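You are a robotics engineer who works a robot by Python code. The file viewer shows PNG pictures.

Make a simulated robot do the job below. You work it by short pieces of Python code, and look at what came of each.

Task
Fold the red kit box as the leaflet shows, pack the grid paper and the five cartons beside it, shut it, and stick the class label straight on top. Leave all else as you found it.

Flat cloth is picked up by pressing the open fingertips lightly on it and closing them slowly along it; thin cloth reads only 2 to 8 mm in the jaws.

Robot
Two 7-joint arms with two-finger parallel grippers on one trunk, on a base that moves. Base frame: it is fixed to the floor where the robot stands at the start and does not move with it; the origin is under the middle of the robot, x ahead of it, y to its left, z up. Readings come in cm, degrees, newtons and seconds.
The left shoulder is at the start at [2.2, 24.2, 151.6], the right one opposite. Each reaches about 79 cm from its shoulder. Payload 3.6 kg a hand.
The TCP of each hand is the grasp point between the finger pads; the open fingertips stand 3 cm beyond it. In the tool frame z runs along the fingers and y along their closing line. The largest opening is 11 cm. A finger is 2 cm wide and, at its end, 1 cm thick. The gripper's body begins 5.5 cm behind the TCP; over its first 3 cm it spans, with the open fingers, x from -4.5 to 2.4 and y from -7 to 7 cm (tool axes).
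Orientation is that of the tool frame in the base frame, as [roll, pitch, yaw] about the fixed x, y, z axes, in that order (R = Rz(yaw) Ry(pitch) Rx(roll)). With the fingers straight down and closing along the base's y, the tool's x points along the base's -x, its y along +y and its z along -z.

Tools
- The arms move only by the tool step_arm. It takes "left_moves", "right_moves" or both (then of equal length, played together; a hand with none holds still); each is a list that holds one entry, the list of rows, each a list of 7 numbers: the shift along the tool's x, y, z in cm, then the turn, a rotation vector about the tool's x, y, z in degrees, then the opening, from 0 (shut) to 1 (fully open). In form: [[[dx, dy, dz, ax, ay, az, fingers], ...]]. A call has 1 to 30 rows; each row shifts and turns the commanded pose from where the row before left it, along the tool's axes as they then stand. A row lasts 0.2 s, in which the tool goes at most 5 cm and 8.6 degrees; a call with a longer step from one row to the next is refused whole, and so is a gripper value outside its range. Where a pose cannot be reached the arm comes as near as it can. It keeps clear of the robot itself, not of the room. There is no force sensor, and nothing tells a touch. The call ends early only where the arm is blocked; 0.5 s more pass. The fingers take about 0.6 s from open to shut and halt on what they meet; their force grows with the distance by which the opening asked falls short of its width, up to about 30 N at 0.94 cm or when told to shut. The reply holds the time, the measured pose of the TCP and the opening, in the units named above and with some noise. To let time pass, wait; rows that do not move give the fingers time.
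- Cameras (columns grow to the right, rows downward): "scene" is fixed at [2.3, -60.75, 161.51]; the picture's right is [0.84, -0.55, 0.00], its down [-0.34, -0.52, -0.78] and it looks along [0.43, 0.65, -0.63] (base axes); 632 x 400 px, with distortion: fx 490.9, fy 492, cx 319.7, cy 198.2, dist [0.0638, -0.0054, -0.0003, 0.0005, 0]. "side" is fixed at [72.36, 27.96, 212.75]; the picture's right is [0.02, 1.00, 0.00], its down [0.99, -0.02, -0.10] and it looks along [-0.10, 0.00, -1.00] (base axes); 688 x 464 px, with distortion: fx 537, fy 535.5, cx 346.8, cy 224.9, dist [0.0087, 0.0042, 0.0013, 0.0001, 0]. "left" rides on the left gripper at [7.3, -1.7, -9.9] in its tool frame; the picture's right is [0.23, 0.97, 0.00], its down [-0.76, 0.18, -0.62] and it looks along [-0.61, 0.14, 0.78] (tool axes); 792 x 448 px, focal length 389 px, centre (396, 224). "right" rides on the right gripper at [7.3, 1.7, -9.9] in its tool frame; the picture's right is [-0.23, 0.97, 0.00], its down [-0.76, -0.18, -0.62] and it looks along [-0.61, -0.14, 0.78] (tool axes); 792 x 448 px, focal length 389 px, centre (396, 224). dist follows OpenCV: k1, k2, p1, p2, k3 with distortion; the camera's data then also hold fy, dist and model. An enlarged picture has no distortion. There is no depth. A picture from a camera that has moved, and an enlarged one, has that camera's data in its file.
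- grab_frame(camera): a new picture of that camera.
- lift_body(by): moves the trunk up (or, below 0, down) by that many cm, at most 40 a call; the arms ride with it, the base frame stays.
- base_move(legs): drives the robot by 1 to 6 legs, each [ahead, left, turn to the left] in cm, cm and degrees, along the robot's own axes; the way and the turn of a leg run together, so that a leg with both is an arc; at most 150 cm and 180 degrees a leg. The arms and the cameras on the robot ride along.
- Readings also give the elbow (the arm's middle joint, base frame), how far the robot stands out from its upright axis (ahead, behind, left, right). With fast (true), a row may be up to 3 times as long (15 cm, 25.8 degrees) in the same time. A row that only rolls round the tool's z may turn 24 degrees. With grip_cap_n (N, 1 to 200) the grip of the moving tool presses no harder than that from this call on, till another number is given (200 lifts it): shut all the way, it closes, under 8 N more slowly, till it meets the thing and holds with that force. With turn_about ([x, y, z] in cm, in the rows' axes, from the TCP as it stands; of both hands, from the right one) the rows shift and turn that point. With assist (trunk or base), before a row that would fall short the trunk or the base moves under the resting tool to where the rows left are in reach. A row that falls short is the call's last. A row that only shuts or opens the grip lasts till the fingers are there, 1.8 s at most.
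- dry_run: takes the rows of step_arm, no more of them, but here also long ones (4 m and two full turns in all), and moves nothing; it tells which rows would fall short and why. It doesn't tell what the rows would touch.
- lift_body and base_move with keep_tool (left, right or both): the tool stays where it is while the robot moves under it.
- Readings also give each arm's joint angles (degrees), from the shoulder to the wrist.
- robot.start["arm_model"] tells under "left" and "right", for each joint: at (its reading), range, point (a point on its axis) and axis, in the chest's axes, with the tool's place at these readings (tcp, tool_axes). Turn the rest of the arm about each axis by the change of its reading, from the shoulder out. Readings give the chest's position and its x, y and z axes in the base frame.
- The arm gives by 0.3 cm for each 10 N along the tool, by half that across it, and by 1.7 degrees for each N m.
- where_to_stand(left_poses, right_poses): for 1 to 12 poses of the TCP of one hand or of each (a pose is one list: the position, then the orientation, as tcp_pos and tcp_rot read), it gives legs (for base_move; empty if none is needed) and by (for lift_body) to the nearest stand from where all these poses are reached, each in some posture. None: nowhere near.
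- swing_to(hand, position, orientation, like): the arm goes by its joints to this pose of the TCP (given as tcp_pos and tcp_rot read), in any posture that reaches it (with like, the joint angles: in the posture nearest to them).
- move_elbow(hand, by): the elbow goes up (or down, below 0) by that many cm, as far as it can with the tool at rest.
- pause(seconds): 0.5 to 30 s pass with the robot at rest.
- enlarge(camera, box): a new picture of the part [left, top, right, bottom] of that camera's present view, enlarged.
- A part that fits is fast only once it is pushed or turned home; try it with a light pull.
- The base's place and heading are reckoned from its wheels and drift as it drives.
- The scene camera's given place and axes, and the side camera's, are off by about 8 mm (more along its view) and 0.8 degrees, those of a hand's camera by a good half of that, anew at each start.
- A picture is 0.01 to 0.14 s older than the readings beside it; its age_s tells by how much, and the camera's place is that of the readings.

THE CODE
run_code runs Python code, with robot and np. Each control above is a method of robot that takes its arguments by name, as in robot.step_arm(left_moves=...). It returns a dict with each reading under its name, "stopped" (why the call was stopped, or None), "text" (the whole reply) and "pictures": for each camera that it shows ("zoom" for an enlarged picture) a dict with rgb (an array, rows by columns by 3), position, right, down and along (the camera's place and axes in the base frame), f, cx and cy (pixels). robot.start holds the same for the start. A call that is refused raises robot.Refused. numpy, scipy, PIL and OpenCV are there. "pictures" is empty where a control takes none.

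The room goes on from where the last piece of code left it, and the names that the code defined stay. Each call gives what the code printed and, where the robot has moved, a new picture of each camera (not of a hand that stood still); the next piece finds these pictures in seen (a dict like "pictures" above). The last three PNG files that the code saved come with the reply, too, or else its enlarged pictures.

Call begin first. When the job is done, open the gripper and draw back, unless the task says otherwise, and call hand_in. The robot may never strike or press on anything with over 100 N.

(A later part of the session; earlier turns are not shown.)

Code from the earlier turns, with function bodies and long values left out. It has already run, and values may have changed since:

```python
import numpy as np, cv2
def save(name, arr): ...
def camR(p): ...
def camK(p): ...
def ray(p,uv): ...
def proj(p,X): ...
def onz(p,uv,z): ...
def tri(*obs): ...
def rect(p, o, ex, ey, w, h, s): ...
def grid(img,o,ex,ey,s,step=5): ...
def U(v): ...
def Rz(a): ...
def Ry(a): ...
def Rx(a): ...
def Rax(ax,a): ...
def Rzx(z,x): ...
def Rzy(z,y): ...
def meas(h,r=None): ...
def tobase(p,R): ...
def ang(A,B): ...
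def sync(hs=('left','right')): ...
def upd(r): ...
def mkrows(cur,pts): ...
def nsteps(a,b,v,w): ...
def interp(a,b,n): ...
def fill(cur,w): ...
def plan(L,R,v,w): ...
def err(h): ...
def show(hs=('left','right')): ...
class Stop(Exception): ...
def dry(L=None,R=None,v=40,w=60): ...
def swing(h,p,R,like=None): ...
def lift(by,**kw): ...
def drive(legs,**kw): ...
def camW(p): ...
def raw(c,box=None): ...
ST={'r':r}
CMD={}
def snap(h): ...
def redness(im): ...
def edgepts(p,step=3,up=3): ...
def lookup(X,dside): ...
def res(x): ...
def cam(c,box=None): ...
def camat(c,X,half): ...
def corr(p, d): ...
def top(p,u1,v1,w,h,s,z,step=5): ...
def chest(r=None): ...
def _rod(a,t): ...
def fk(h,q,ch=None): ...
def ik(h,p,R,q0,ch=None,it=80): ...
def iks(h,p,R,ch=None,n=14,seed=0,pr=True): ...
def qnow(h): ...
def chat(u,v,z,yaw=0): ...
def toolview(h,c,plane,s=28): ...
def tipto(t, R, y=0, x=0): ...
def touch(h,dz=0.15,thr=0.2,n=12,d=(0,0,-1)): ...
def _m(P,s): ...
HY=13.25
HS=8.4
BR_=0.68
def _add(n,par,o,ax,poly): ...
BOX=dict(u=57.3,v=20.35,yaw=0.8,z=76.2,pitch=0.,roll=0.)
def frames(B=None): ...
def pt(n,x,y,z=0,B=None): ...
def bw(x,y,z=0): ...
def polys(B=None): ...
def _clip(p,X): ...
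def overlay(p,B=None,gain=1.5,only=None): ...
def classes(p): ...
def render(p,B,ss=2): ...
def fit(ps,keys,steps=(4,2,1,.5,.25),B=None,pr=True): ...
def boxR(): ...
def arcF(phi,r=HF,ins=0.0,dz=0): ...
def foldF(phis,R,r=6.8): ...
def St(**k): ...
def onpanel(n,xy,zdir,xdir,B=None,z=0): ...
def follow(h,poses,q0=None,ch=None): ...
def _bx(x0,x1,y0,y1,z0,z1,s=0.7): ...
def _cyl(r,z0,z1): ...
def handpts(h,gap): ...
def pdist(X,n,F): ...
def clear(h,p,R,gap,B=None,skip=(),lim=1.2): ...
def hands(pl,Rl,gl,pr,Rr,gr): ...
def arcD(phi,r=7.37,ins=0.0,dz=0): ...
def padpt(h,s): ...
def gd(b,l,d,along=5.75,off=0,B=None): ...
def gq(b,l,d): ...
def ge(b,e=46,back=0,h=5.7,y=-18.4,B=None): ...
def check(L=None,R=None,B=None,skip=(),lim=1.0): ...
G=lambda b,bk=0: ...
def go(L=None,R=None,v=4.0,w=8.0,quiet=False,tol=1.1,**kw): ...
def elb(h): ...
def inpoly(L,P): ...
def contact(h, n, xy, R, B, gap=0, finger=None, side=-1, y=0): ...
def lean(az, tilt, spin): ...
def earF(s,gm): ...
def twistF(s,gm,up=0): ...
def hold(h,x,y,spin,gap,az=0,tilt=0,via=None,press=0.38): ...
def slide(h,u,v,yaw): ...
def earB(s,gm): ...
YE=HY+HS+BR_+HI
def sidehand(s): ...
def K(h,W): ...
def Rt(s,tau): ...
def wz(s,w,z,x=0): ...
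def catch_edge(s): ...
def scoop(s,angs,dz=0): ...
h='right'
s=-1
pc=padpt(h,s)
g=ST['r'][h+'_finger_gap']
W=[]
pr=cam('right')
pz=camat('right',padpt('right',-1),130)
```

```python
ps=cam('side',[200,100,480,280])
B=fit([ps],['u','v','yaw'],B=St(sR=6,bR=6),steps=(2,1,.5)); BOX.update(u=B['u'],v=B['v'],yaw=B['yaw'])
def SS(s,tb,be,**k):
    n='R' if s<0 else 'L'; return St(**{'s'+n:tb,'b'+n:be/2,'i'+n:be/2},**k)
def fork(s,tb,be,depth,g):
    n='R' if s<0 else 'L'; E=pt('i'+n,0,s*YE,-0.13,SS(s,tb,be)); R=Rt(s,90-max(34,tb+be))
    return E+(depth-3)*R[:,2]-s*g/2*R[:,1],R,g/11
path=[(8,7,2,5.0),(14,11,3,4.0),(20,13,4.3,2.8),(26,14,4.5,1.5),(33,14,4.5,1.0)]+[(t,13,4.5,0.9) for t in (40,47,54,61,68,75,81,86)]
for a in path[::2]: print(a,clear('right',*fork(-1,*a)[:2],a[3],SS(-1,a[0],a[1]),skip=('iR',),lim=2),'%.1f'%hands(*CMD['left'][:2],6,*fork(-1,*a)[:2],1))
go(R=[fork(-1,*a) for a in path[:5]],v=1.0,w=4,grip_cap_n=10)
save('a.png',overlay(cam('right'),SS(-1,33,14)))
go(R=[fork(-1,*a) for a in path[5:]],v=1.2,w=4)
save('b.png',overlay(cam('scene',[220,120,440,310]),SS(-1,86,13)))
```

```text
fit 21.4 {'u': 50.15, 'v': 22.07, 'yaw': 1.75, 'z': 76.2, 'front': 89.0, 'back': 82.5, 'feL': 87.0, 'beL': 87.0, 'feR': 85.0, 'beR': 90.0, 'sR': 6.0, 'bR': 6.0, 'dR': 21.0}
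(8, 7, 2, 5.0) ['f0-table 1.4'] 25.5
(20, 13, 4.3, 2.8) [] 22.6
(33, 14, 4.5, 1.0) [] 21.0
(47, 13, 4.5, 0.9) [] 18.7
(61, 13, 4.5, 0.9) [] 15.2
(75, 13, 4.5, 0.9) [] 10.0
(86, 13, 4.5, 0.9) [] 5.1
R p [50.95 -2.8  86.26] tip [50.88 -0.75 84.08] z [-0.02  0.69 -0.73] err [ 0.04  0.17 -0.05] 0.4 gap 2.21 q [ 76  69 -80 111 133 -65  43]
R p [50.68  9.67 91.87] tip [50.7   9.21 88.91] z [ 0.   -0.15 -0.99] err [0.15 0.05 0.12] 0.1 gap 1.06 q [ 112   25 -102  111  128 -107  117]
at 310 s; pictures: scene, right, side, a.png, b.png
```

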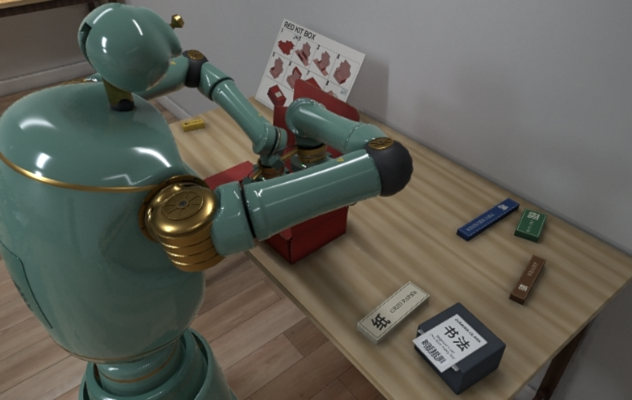

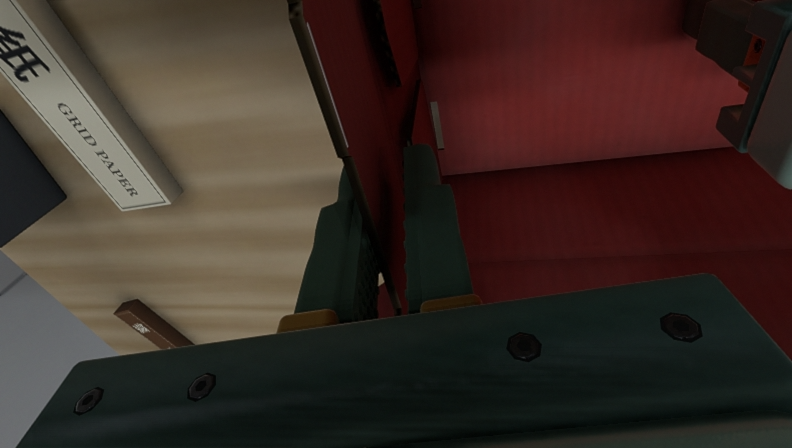

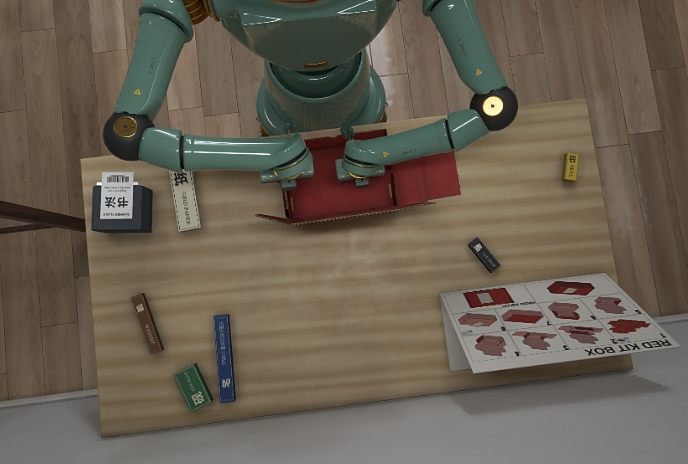

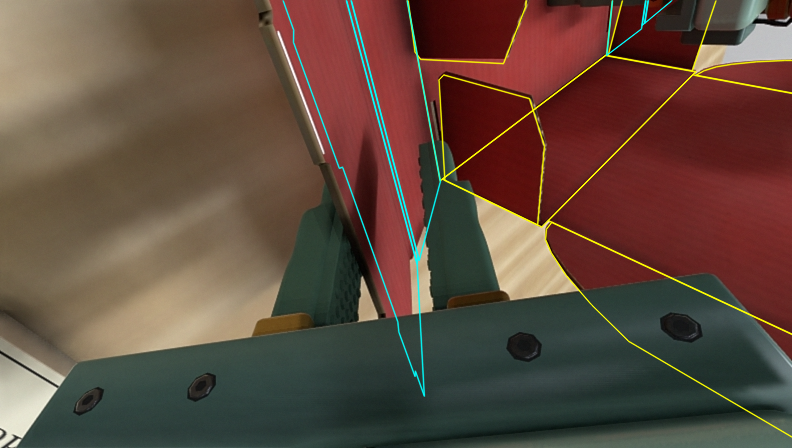

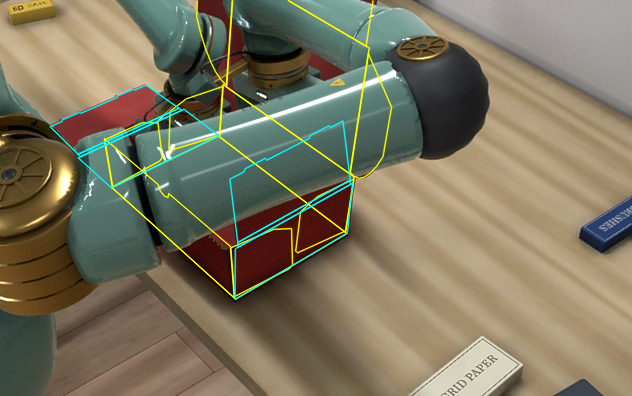

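```python
go(R=[fork(-1,t,b,4.5,1.2) for t,b in ((80,11),(73,8),(66,5),(60,3))]+[fork(-1,54,2,4.5,3.0)],v=1.2,w=4,grip_cap_n=200)
go(R=[fork(-1,54,2,-3,3.0)],v=2)
pr=cam('right'); pc=cam('scene',[220,120,440,310]); ps=cam('side',[200,100,480,280])
B=fit([pr,ps,pc],['sR',('bR','iR'),'front','back','u','v','yaw'],B=SS(-1,55,2),steps=(2,1,.5)); BOX.update(B)
save('a.png',overlay(pr)); save('b.png',overlay(ps))
```

```text
R p [51.    1.1  89.88] tip [50.94  2.78 87.4 ] z [-0.02  0.56 -0.83] err [0.21 0.16 0.07] 0.3 gap 3.07 q [ 86  63 -81 117 124 -73  66]
R p [51.07 -3.22 95.95] tip [51.01 -1.54 93.46] z [-0.02  0.56 -0.83] err [ 0.15  0.03 -0.07] 0.3 gap 3.07 q [ 92  69 -77 116 137 -84  66]
fit 72.4 {'u': 50.15, 'v': 21.92, 'yaw': 1.5, 'z': 76.2, 'front': 86.0, 'back': 82.5, 'feL': 87.0, 'beL': 87.0, 'feR': 85.0, 'beR': 90.0, 'sR': 51.0, 'bR': 1.0, 'iR': 1.0, 'dR': 21.0}
at 314 s; pictures: scene, right, side, a.png, b.png
```

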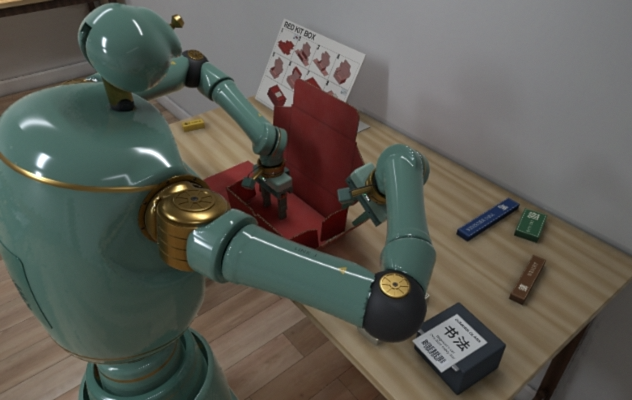

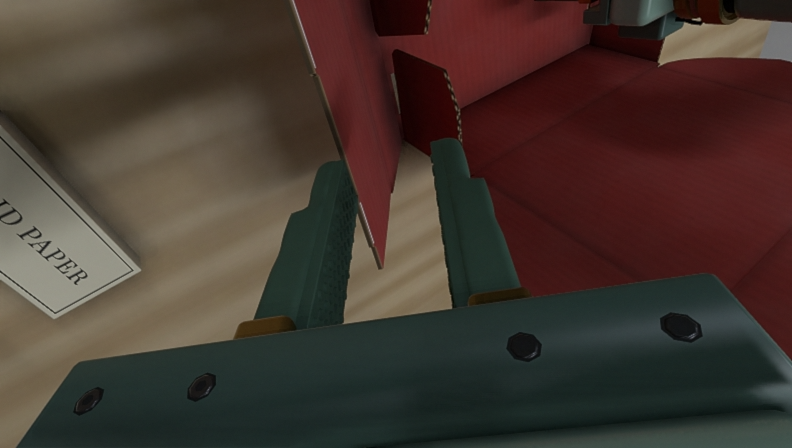

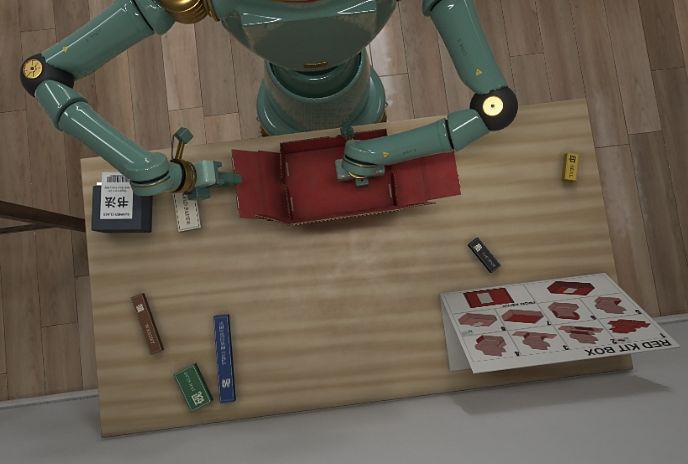

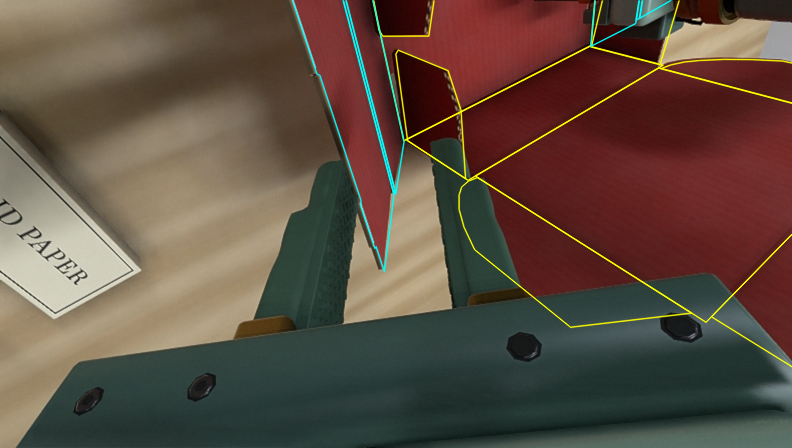

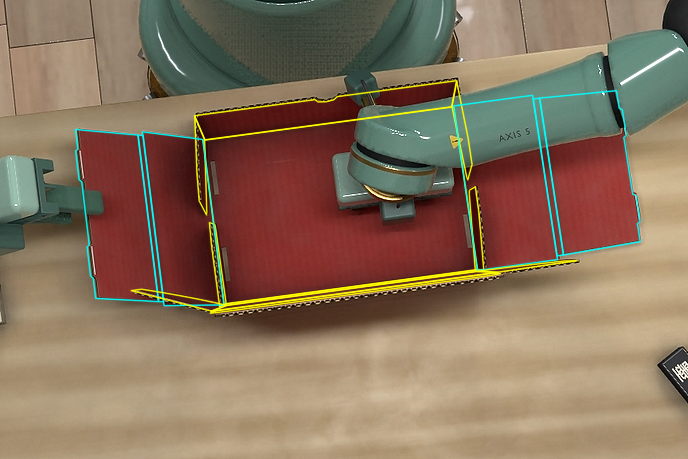

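```python
WL=[(CMD['left'][0]+[0,0,12],),([49,50,92],Rt(1,6)),]
WR=[(CMD['right'][0]+[0,0,3],),(tipto(bw(0,-14,19),Rt(-1,10)),Rt(-1,10))]
check(WL,WR); go(L=WL,R=WR,v=3)
hold('right',0,-5.5,0,6,via=[(tipto(bw(0,-6,17),Rt(-1,0)),Rt(-1,0))],press=0.45)
catch_edge(1)
pr=cam('left'); pz=camat('left',padpt('left',1),130)
save('a.png',overlay(pr,St(bL=7))); save('b.png',np.clip(pz['rgb']*2.0,0,255))
```

```text
n 24 hands 20.7 {}
L p [48.99 50.19 91.86] tip [49.   49.87 88.88] z [ 0.   -0.11 -0.99] err [-0.01  0.19 -0.14] 0.4 gap 6.02 q [ 115   71 -104  122  125  -97   80]
R p [50.84  7.69 98.23] tip [50.83  8.23 95.28] z [-0.    0.18 -0.98] err [0.31 0.29 0.08] 0.3 gap 3.07 q [ 111   41  -88  117  133 -101  106]
n 17 hands 22.6 {'r:f1-table': (0.7, 16), 'r:f1-base': (0.6, 16), 'r:f0-table': (0.7, 16), 'r:f0-base': (0.6, 16)}
right touch at [50.65 16.65 79.19] e 0.49 k 3
L p [49.35 49.21 79.43] tip [49.36 48.92 76.44] z [ 0.  -0.1 -1. ] err [-0.09  0.11  0.25] 0.4 gap 8.01 q [  96   65 -107  116  103  -78   75]
[49.26 52.9  76.05] [49.34 52.76 76.2 ]
L p [49.29 49.58 80.5 ] tip [49.29 49.28 77.51] z [ 0.  -0.1 -1. ] err [-0.15  0.48 -0.08] 0.4 gap 5.58 q [  98   66 -107  117  104  -80   75]
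[49.22 52.06 77.24]
at 328 s; pictures: scene, right, left, side, a.png, b.png
```

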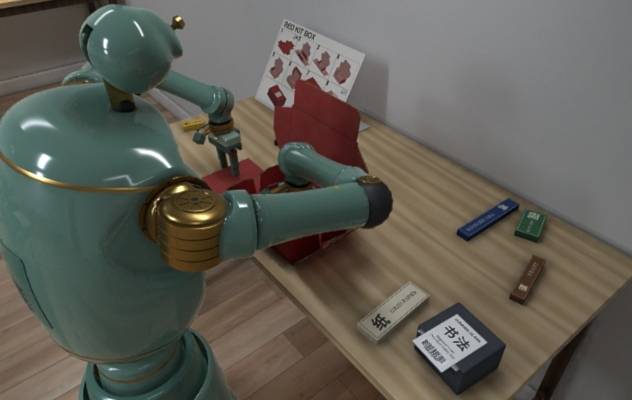

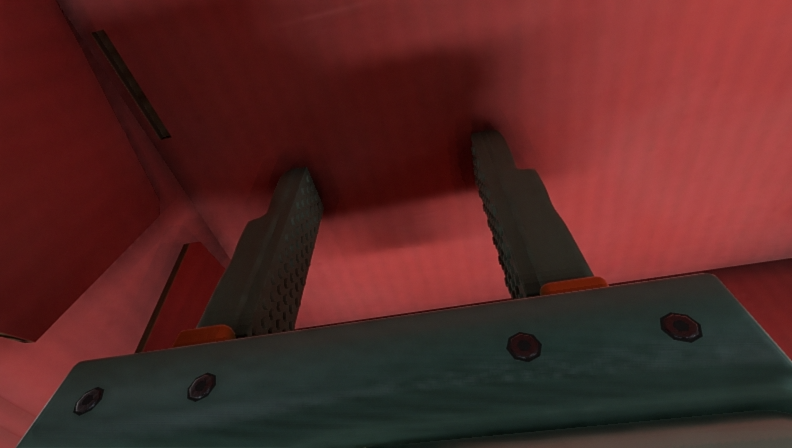

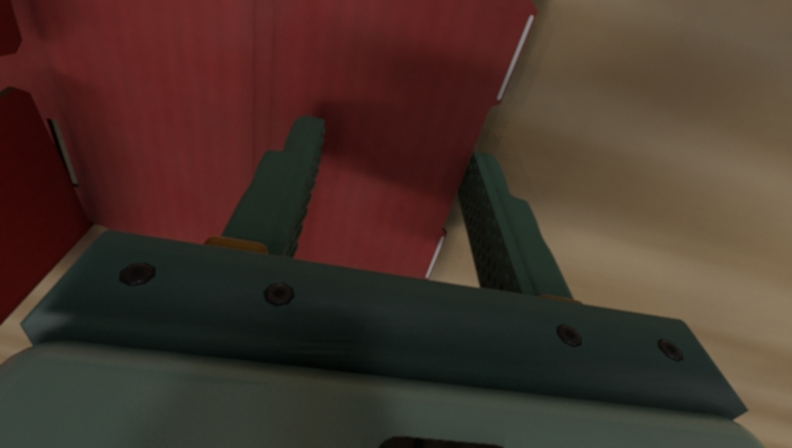

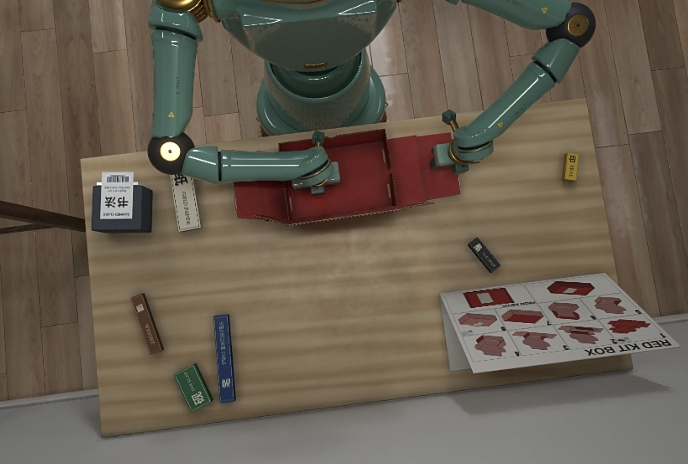

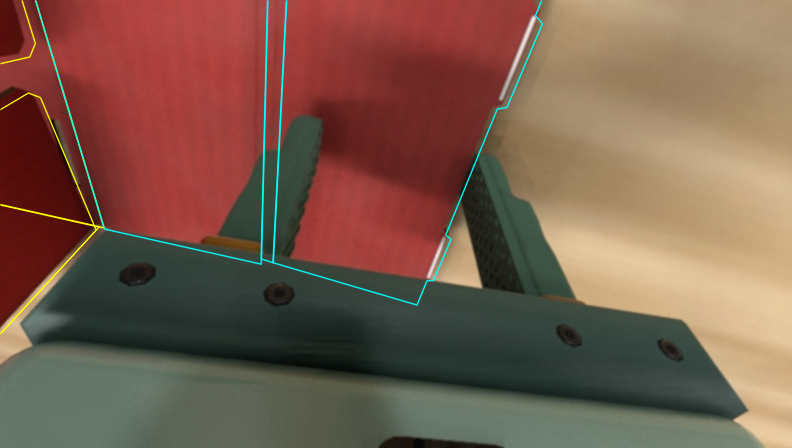

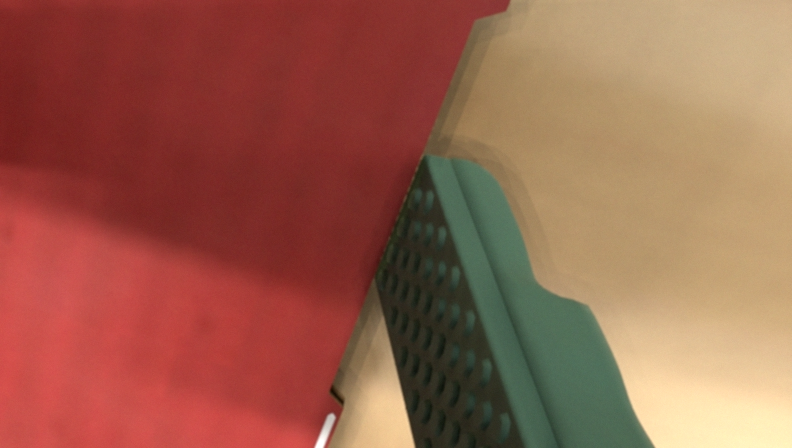

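```python
h='left'; s=1
scoop(1,(11,16,21,26))
pz=camat(h,padpt(h,s),130); save('a.png',np.clip(pz['rgb']*2.0,0,255))
pc=padpt(h,s); g=ST['r'][h+'_finger_gap']; W=[]
for k,a in enumerate((31,36,41,46,51,56)):
    R=Rt(s,a); W.append((tipto(pc+[0,-s*(0.25+0.1*k*(k>2)),-0.03*k],R,y=s*g/2),R,(g-0.6)/11))
if g>3.7: go(L=W,v=1.2,w=5,grip_cap_n=5)
print(padpt(h,s),elb(h))
pz=camat(h,padpt(h,s),130); save('b.png',np.clip(pz['rgb']*2.0,0,255))
```

```text
L p [49.05 50.73 81.02] tip [49.1  49.41 78.33] z [ 0.01 -0.44 -0.9 ] err [-0.2   0.16 -0.14] 0.2 gap 4.22 q [  91   75 -101  111  121  -65   45]
[49.04 51.3  77.4 ]
L p [48.84 51.89 80.66] tip [48.91 49.41 78.99] z [ 0.02 -0.83 -0.56] err [-0.17  0.04 -0.01] 0.1 gap 3.65 q [ 71  76 -88  94 164 -68   3]
[48.88 50.42 77.47] [ 24.01  73.27 105.82]
at 333 s; pictures: scene, left, side, a.png, b.png
```

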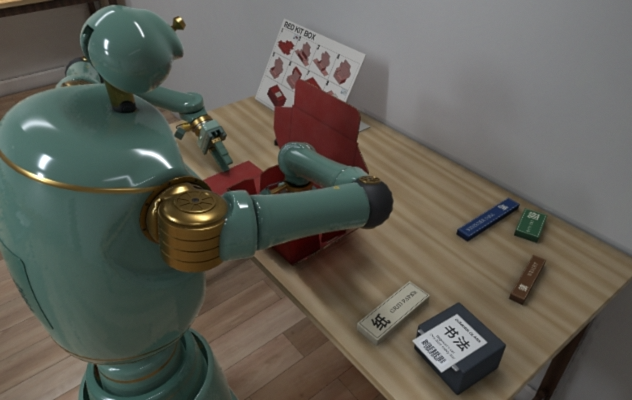

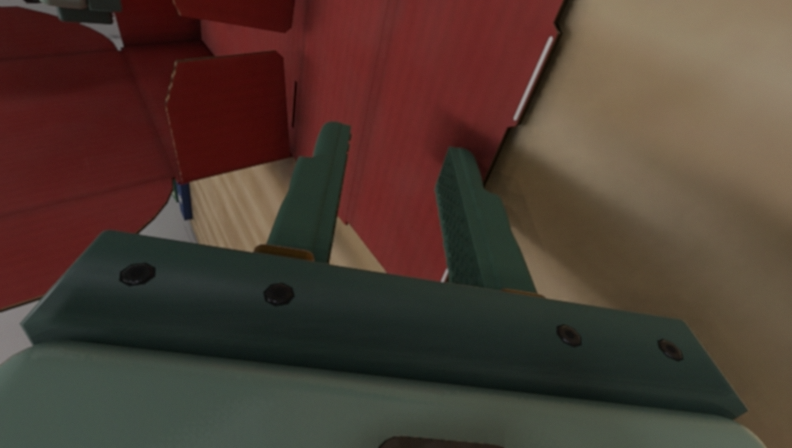

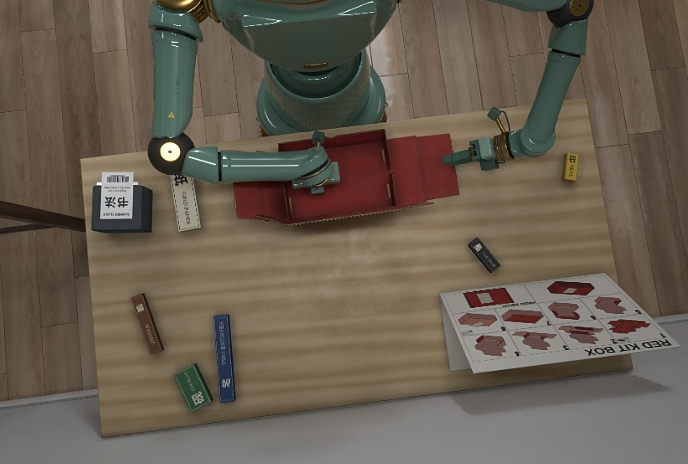

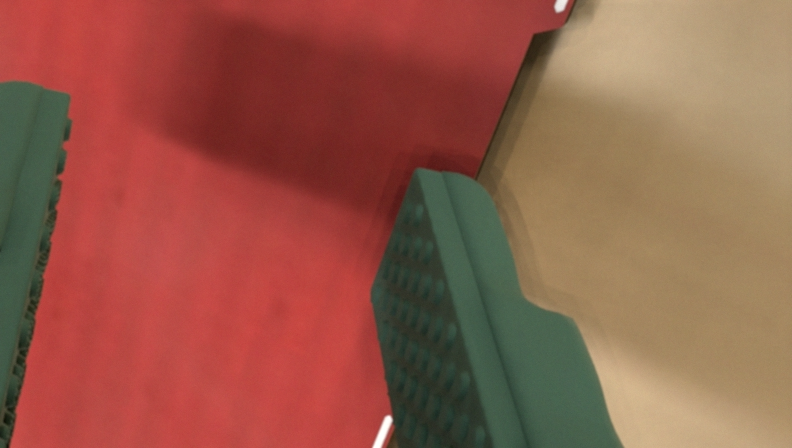

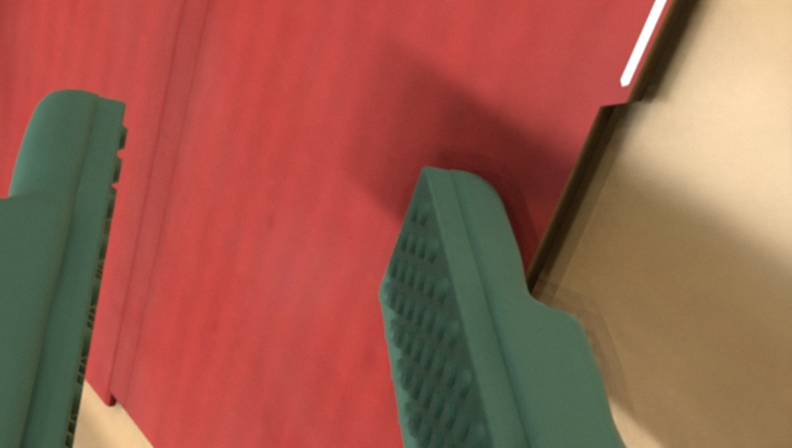

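```python
go(L=[(CMD['left'][0]+[0,0,2.5],),(CMD['left'][0]+[0,-1,5],Rt(1,6),8/11)],quiet=True,grip_cap_n=200)
ps=cam('side',[200,100,480,280]); pl=cam('left')
B=fit([ps],['u','v','yaw'],steps=(2,1,.5)); BOX.update(B); fit([pl],['u','v','yaw'],steps=(2,1,.5))
def catch1(s,off=0.35):
    h=sidehand(s); g=8.0; R=Rt(s,5); t=wz(s,YE-HY+off,0)
    go(**K(h,[(tipto(t+[0,0,1.0],R,y=s*g/2),R,g/11)]),v=2,quiet=True,grip_cap_n=200)
    go(**K(h,[(tipto(t+[0,0,-0.45],R,y=s*g/2),R)]),v=0.4)
    print(padpt(h,s),t); a=camat(h,padpt(h,s),100)
    c=CMD[h][0].copy()
    go(**K(h,[(c+[0,0,z],None,3.0/11) for z in (0.04,0.08,0.11,0.14,0.16)]),grip_cap_n=6)
    print(padpt(h,s)); b=camat(h,padpt(h,s),100)
    save('a.png',np.clip(np.vstack([a['rgb'],b['rgb']])*2.0,0,255))
catch1(1)
```

```text
fit 18.4 {'u': 50.2, 'v': 21.57, 'yaw': 1.75, 'z': 76.2, 'front': 86.0, 'back': 82.5, 'feL': 87.0, 'beL': 87.0, 'feR': 85.0, 'beR': 90.0, 'sR': 51.0, 'bR': 1.0, 'iR': 1.0, 'dR': 21.0}
fit 5.4 {'u': 50.2, 'v': 21.57, 'yaw': 1.88, 'z': 76.2, 'front': 86.0, 'back': 82.5, 'feL': 87.0, 'beL': 87.0, 'feR': 85.0, 'beR': 90.0, 'sR': 51.0, 'bR': 1.0, 'iR': 1.0, 'dR': 21.0}
L p [49.25 48.77 79.31] tip [49.26 48.52 76.32] z [ 0.   -0.08 -1.  ] err [-0.12  0.13  0.22] 0.4 gap 8.04 q [ 84  65 -92 116 102 -86  79]
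[49.15 52.53 76.  ] [49.26 52.36 76.2 ]
L p [49.09 49.06 79.28] tip [49.11 48.87 76.29] z [ 0.01 -0.07 -1.  ] err [-0.28  0.42  0.03] 1.3 gap 5.92 q [ 84  66 -92 117 101 -87  80]
[49.   51.82 76.09]
at 344 s; pictures: scene, left, side, a.png
```

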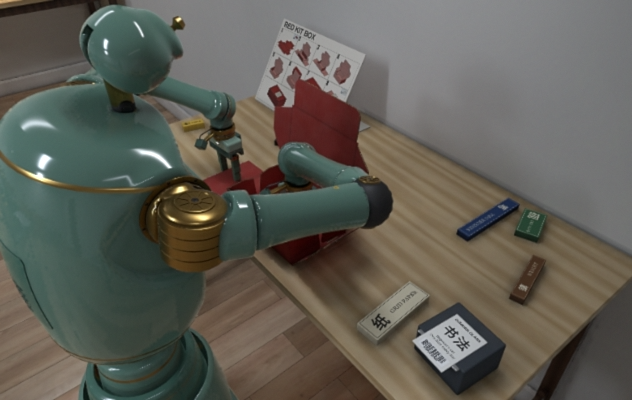

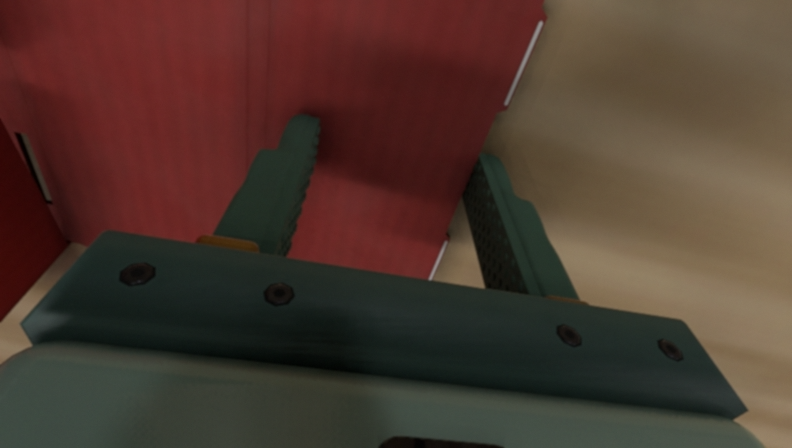

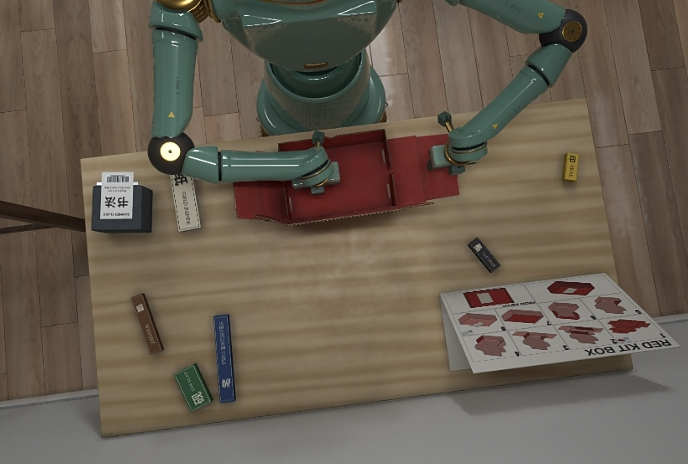

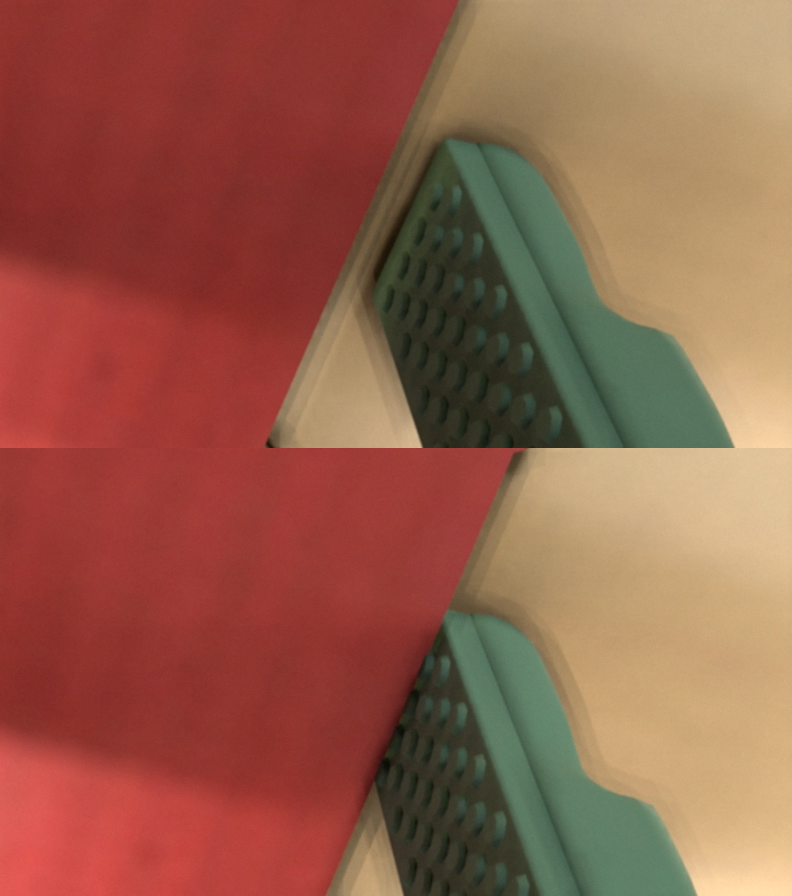

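```python
pc=padpt(h,s); g=ST['r'][h+'_finger_gap']; W=[]
for a,z,i in ((7,0.35,0.4),(11,0.7,0.4),(16,1.0,0.4),(21,1.15,0.4),(26,1.2,0.4)):
    R=Rt(s,a); W.append((tipto(pc+[0,-s*i,z],R,y=s*g/2),R,3.0/11))
go(L=W,v=1.2,w=5,grip_cap_n=5)
print(padpt(h,s))
pz=camat(h,padpt(h,s),130); save('a.png',np.clip(pz['rgb']*2.0,0,255))
```

```text
L p [49.11 50.46 81.21] tip [49.14 49.16 78.5 ] z [ 0.01 -0.43 -0.9 ] err [ 0.06  0.39 -0.07] 0.4 gap 4.57 q [ 78  75 -86 112 119 -70  49]
[49.08 51.22 77.52]
at 347 s; pictures: scene, left, side, a.png
```

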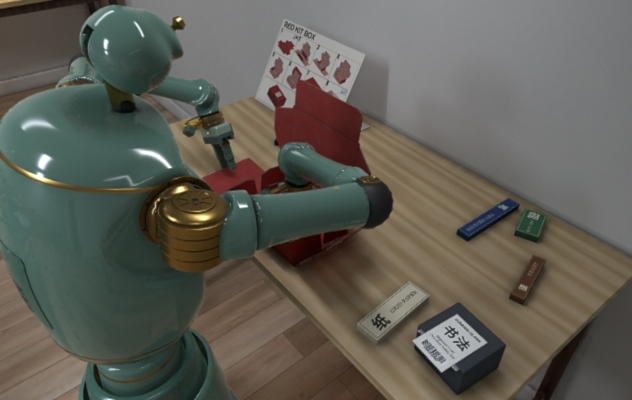

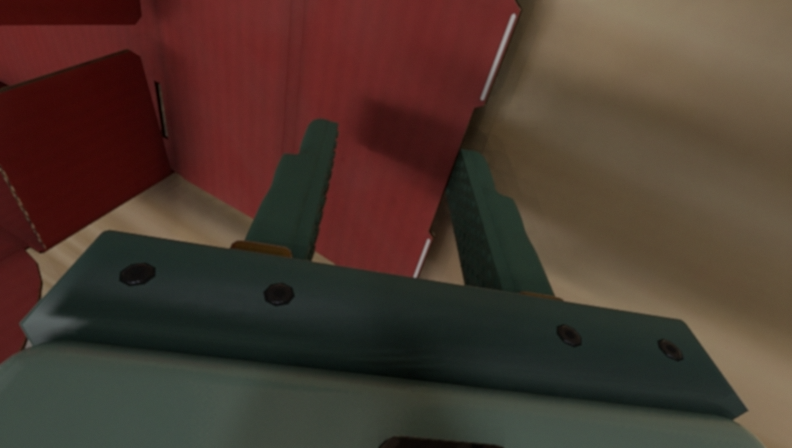

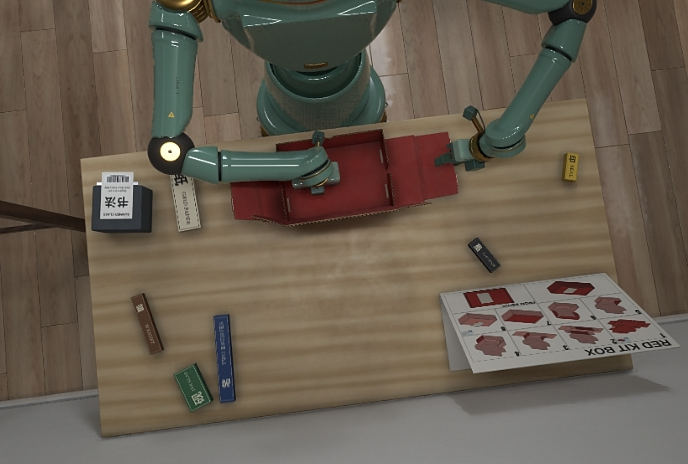

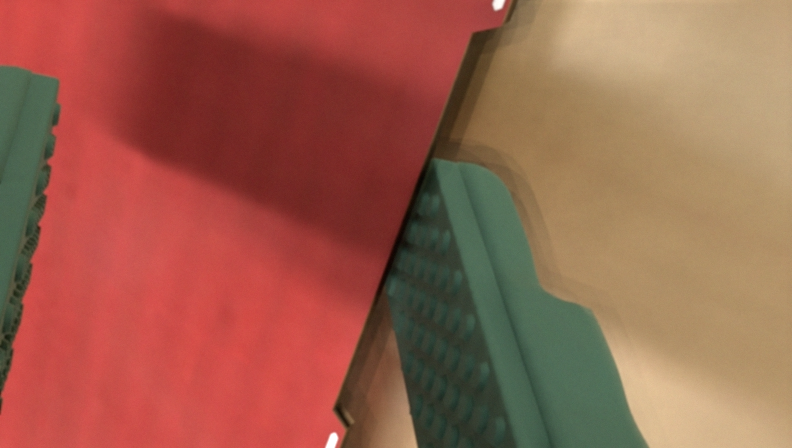

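```python
pc=padpt(h,s); g=ST['r'][h+'_finger_gap']; W=[]
for k,a in enumerate((31,36,41,46,50,54)):
    R=Rt(s,a); W.append((tipto(pc+[0,-s*(0.35+0.12*k*(k>2)),-0.04*k],R,y=s*g/2),R,(g-1.0)/11))
go(L=W,v=1.2,w=5,grip_cap_n=5)
print(padpt(h,s),elb(h))
pz=camat(h,padpt(h,s),130); save('b.png',np.clip(pz['rgb']*2.0,0,255))
ps=cam('side',[200,100,480,280])
B=fit([ps],['u','v','yaw'],B=St(sL=5,bL=6),steps=(2,1,.5)); BOX.update(u=B['u'],v=B['v'],yaw=B['yaw'])
```

```text
L p [49.04 51.52 80.88] tip [49.11 49.1  79.12] z [ 0.02 -0.81 -0.59] err [-0.01  0.17 -0.05] 0.3 gap 3.61 q [ 65  76 -81  96 159 -68   8]
[49.06 50.16 77.66] [ 23.45  73.29 105.23]
fit 16.5 {'u': 50.2, 'v': 20.88, 'yaw': 1.88, 'z': 76.2, 'front': 86.0, 'back': 82.5, 'feL': 87.0, 'beL': 87.0, 'sL': 5.0, 'bL': 6.0, 'feR': 85.0, 'beR': 90.0, 'sR': 51.0, 'bR': 1.0, 'iR': 1.0, 'dR': 21.0}
at 351 s; pictures: scene, left, side, b.png
```

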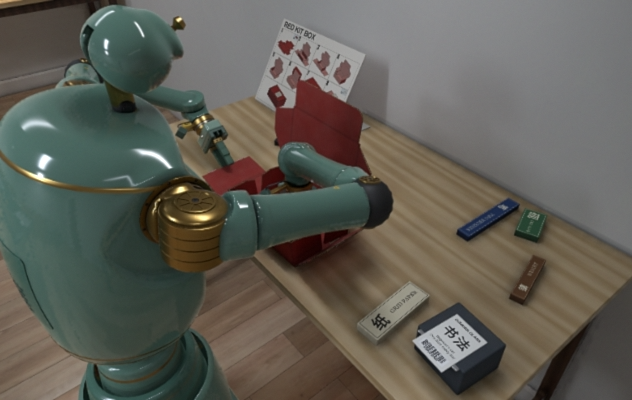

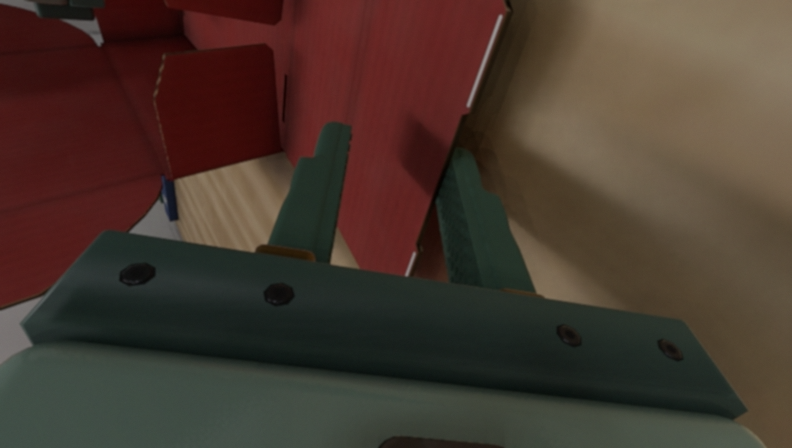

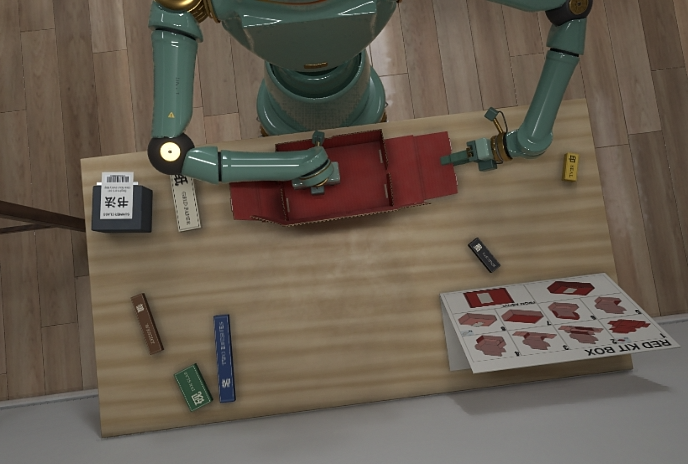

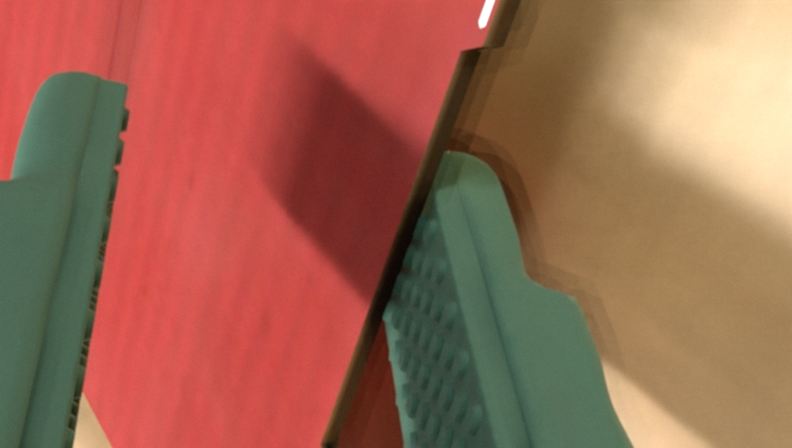

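```python
def fork(s,tb,be,depth,g):
    n='R' if s<0 else 'L'; E=pt('i'+n,0,s*YE,-0.13,SS(s,tb,be)); R=Rt(s,90-max(37,tb+be))
    return E+(depth-3)*R[:,2]-s*g/2*R[:,1],R,g/11
path=[(8,7,2,3.8),(14,11,3,3.4),(20,13,4.3,2.6),(26,14,4.5,1.5),(33,14,4.5,1.0)]+[(t,13,4.5,0.9) for t in (40,47,54,61,68,75,81,87)]
print('%.1f'%hands(*fork(1,*path[-1])[:2],1,*CMD['right'][:2],6))
go(L=[fork(1,*a) for a in path[:5]],v=1.0,w=4,grip_cap_n=10)
save('a.png',overlay(cam('left'),SS(1,33,14)))
go(L=[fork(1,*a) for a in path[5:]],v=1.2,w=4)
save('b.png',overlay(cam('left'),SS(1,87,13)))
go(L=[fork(1,t,b,4.5,1.2) for t,b in ((80,11),(73,8),(66,5),(60,3))]+[fork(1,52,2,4.5,3.0)],v=1.2,w=4,grip_cap_n=200)
go(L=[fork(1,52,2,-3,3.0)],v=2)
pr=cam('left'); pc=cam('scene',[190,100,420,290]); ps=cam('side',[200,100,480,280])
B=fit([pr,ps,pc],['sL',('bL','iL'),'front','back','u','v','yaw'],B=SS(1,52,2),steps=(2,1,.5)); BOX.update(B)
save('c.png',overlay(ps))
```

```text
4.2
L p [49.15 46.02 86.26] tip [49.22 43.98 84.06] z [ 0.02 -0.68 -0.73] err [-0.23  0.1  -0.05] 0.2 gap 1.14 q [ 79  76 -84 112 136 -64  38]
L p [49.86 33.19 91.66] tip [49.83 33.7  88.7 ] z [-0.01  0.17 -0.99] err [ 0.05  0.14 -0.07] 0.3 gap 0.93 q [ 112   31 -103  115  129 -109  119]
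L p [49.41 42.47 89.45] tip [49.47 40.7  87.02] z [ 0.02 -0.59 -0.81] err [-0.09 -0.01 -0.07] 0.2 gap 2.97 q [ 85  72 -82 119 127 -70  59]
L p [49.38 46.79 95.54] tip [49.45 45.04 93.11] z [ 0.02 -0.58 -0.81] err [ 0.03 -0.09 -0.05] 0.3 gap 2.97 q [ 91  78 -77 117 140 -82  59]
fit 78.8 {'u': 50.25, 'v': 20.68, 'yaw': 2.12, 'z': 76.2, 'front': 85.5, 'back': 82.5, 'feL': 87.0, 'beL': 87.0, 'sL': 54.0, 'bL': 1.0, 'iL': 1.0, 'feR': 85.0, 'beR': 90.0, 'sR': 51.0, 'bR': 1.0, 'iR': 1.0, 'dR': 21.0}
at 362 s; pictures: scene, left, side, a.png, b.png, c.png
```

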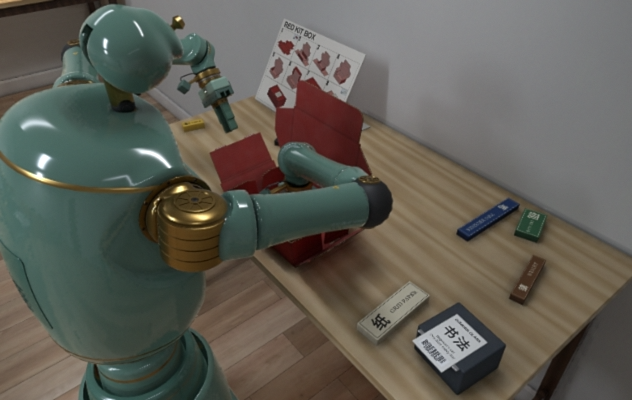

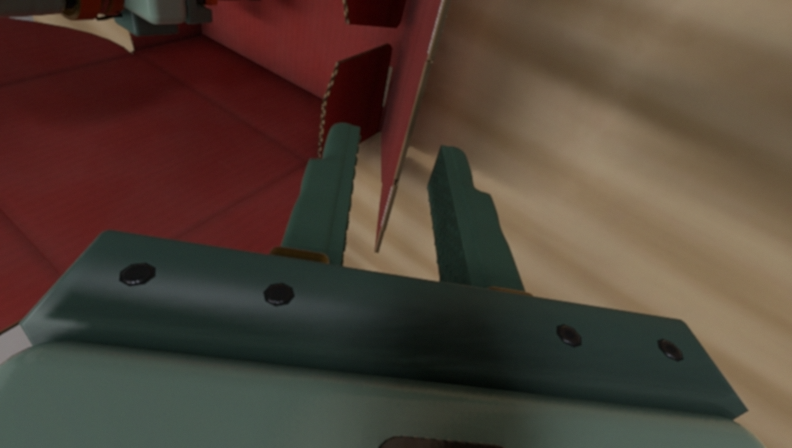

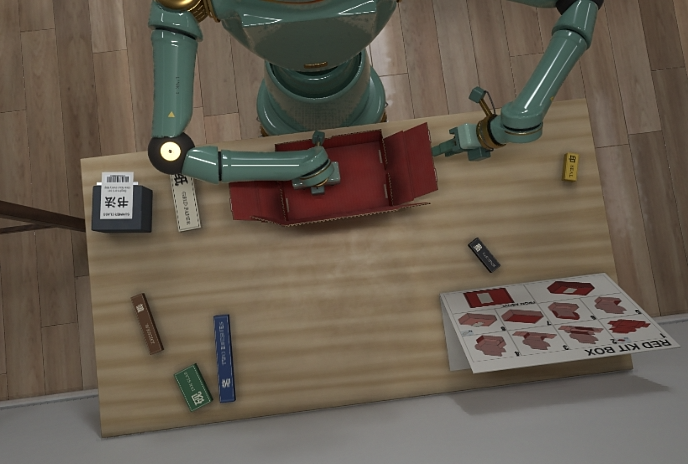

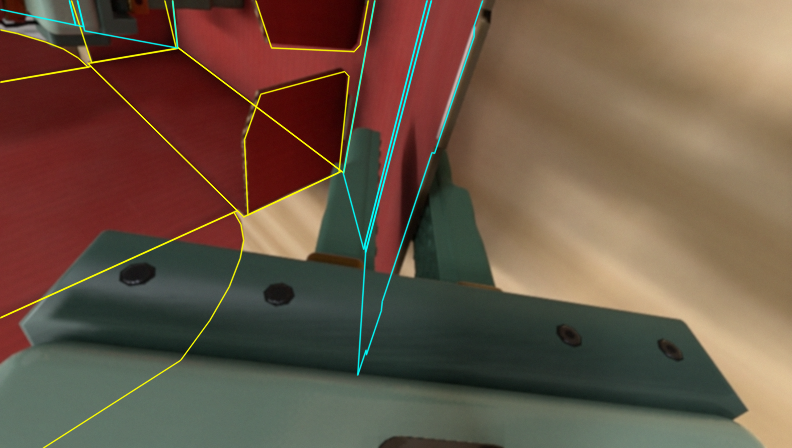

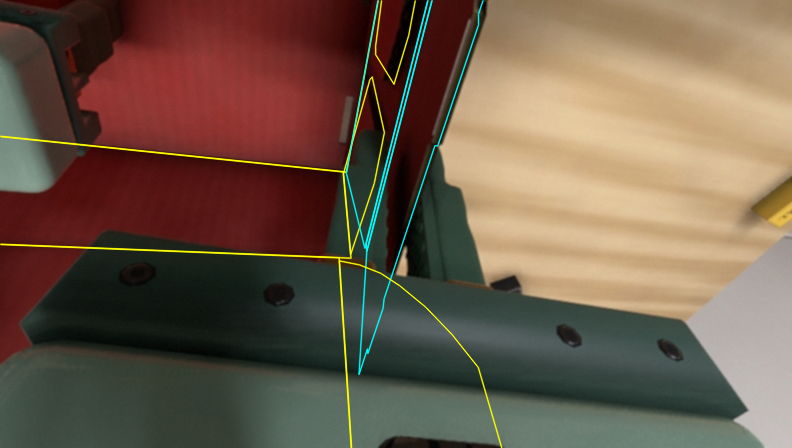

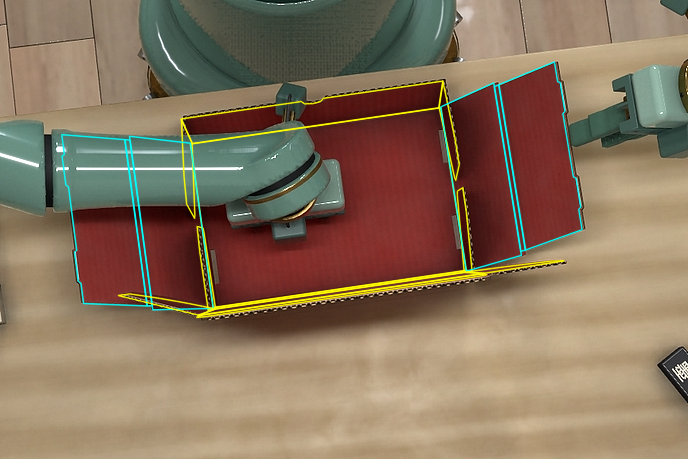

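```python
def strad(s,be,a,r,tb=88.5,x=0,extra=0):
    n='R' if s<0 else 'L'; B=SS(s,tb,be)
    PB=pt('s'+n,x,s*(HY+HS-a),-0.14,B); PA=pt('i'+n,x,s*(HY+HS+BR_+r),-0.14,B)
    c=PA-PB; g=np.linalg.norm(c); y=-s*c/g; R=Rzy(np.cross(boxR()@[-1,0,0],y),y)
    return (PA+PB)/2-3*R[:,2],R,(g+extra)/11
SP=[(50,1.6,5.2),(62,1.7,5.3),(75,1.9,5.4),(90,2.2,5.5),(105,2.6,5.6),(120,3.0,5.7),(135,4.0,5.8),(148,5.0,5.9),(158,5.6,6.0),(166,5.9,6.0),(173,6.0,6.0),(180,6.0,6.0)]
for a in SP:
    p,R,g=strad(1,*a); print(a,p,'tau %.0f gap %.1f'%(np.degrees(np.arccos(-R[2,2])),g*11),clear('left',p,R,g*11,SS(1,88.5,a[0]),skip=('sL','iL','bL'),lim=1.0),'%.1f'%hands(p,R,g*11,*CMD['right'][:2],6))
p,R,g=strad(1,*SP[0]); out=boxR()@[0,1,0]
W0=[(CMD['left'][0]+out*5,),(p+out*17+[0,0,2],R,g),(p+out*15.5+[0,0,-1.2],R,g)]
check(L=W0)
dry(L=W0+[(p,R,g)]+[strad(1,*a) for a in SP[1::2]])
```

```text
(50, 1.6, 5.2) [49.73 34.58 87.64] tau 54 gap 7.1 ['f1-feL 0.1', 'f1-beL 0.3'] 7.2
(62, 1.7, 5.3) [49.76 33.88 87.52] tau 45 gap 7.1 ['f1-feL 0.1', 'f1-beL 0.3'] 6.3
(75, 1.9, 5.4) [49.79 33.19 87.18] tau 36 gap 7.0 ['f1-feL 0.1', 'f1-beL 0.3'] 5.6
(90, 2.2, 5.5) [49.81 32.52 86.58] tau 26 gap 6.7 ['f1-feL 0.1', 'f1-beL 0.2'] 5.1
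(105, 2.6, 5.6) [49.83 32.05 85.79] tau 17 gap 6.4 ['f1-feL 0.1', 'f1-beL 0.2'] 4.9
(120, 3.0, 5.7) [49.84 31.74 84.95] tau 8 gap 5.8 ['f1-feL 0.1', 'f1-beL 0.1'] 4.7
(135, 4.0, 5.8) [49.83 31.93 83.78] tau 4 gap 5.0 ['f1-feL 0.0', 'f1-beL 0.1'] 4.3
(148, 5.0, 5.9) [49.81 32.4  82.76] tau 5 gap 4.0 ['f1-feL 0.0', 'f1-beL 0.1'] 4.9
(158, 5.6, 6.0) [49.8  32.82 82.13] tau 5 gap 3.2 ['f1-feL 0.0', 'f1-beL 0.0'] 5.3
(166, 5.9, 6.0) [49.78 33.24 81.81] tau 6 gap 2.4 ['f1-feL 0.0', 'f1-beL 0.0'] 5.8
(173, 6.0, 6.0) [49.77 33.54 81.66] tau 5 gap 1.7 ['f1-feL 0.0', 'f1-beL 0.0'] 6.0
(180, 6.0, 6.0) [49.77 33.72 81.61] tau 1 gap 1.0 ['f1-feL 0.0', 'f1-beL 0.0', 'f0-feL 0.9', 'f0-beL 0.9'] 5.8
n 11 hands 22.7 {}
every row is in reach
at 362 s; pictures: scene, side
```

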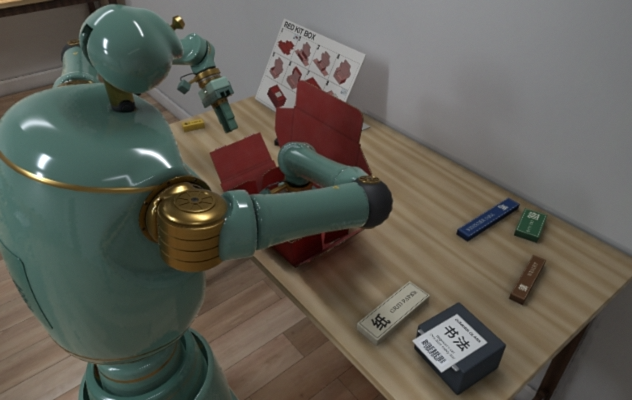

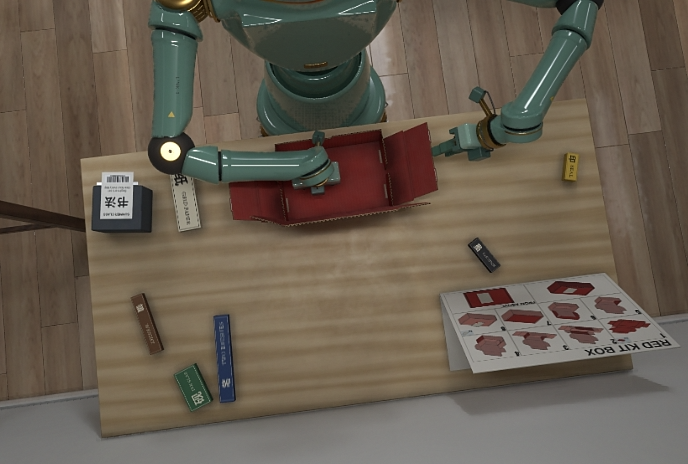

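```python
go(L=W0,v=2.5,quiet=True)
go(L=[(p+out*8+[0,0,-1.0],R,g),(p+out*3+[0,0,-0.2],R,g),(p,R,g)],v=1.0)
save('a.png',overlay(cam('left'),SS(1,88.5,50,feL=90,beL=90)))
go(L=[strad(1,*a) for a in SP[1:4]],v=0.7,w=3.5)
B=SS(1,88.5,90,feL=90,beL=90)
save('b.png',overlay(cam('left'),B)); save('c.png',overlay(cam('side',[300,110,460,230]),B))
```

```text
L p [49.81 34.55 87.66] tip [49.9  32.13 85.9 ] z [ 0.03 -0.81 -0.59] err [ 0.07 -0.03  0.02] 0.2 gap 7.13 q [ 82  65 -89 117 132 -46  40]
L p [49.68 32.61 86.48] tip [49.74 31.26 83.8 ] z [ 0.02 -0.45 -0.89] err [-0.13  0.08 -0.1 ] 0.6 gap 6.88 q [  99   52 -101  121  108  -63   85]
at 371 s; pictures: scene, left, side, a.png, b.png, c.png
```

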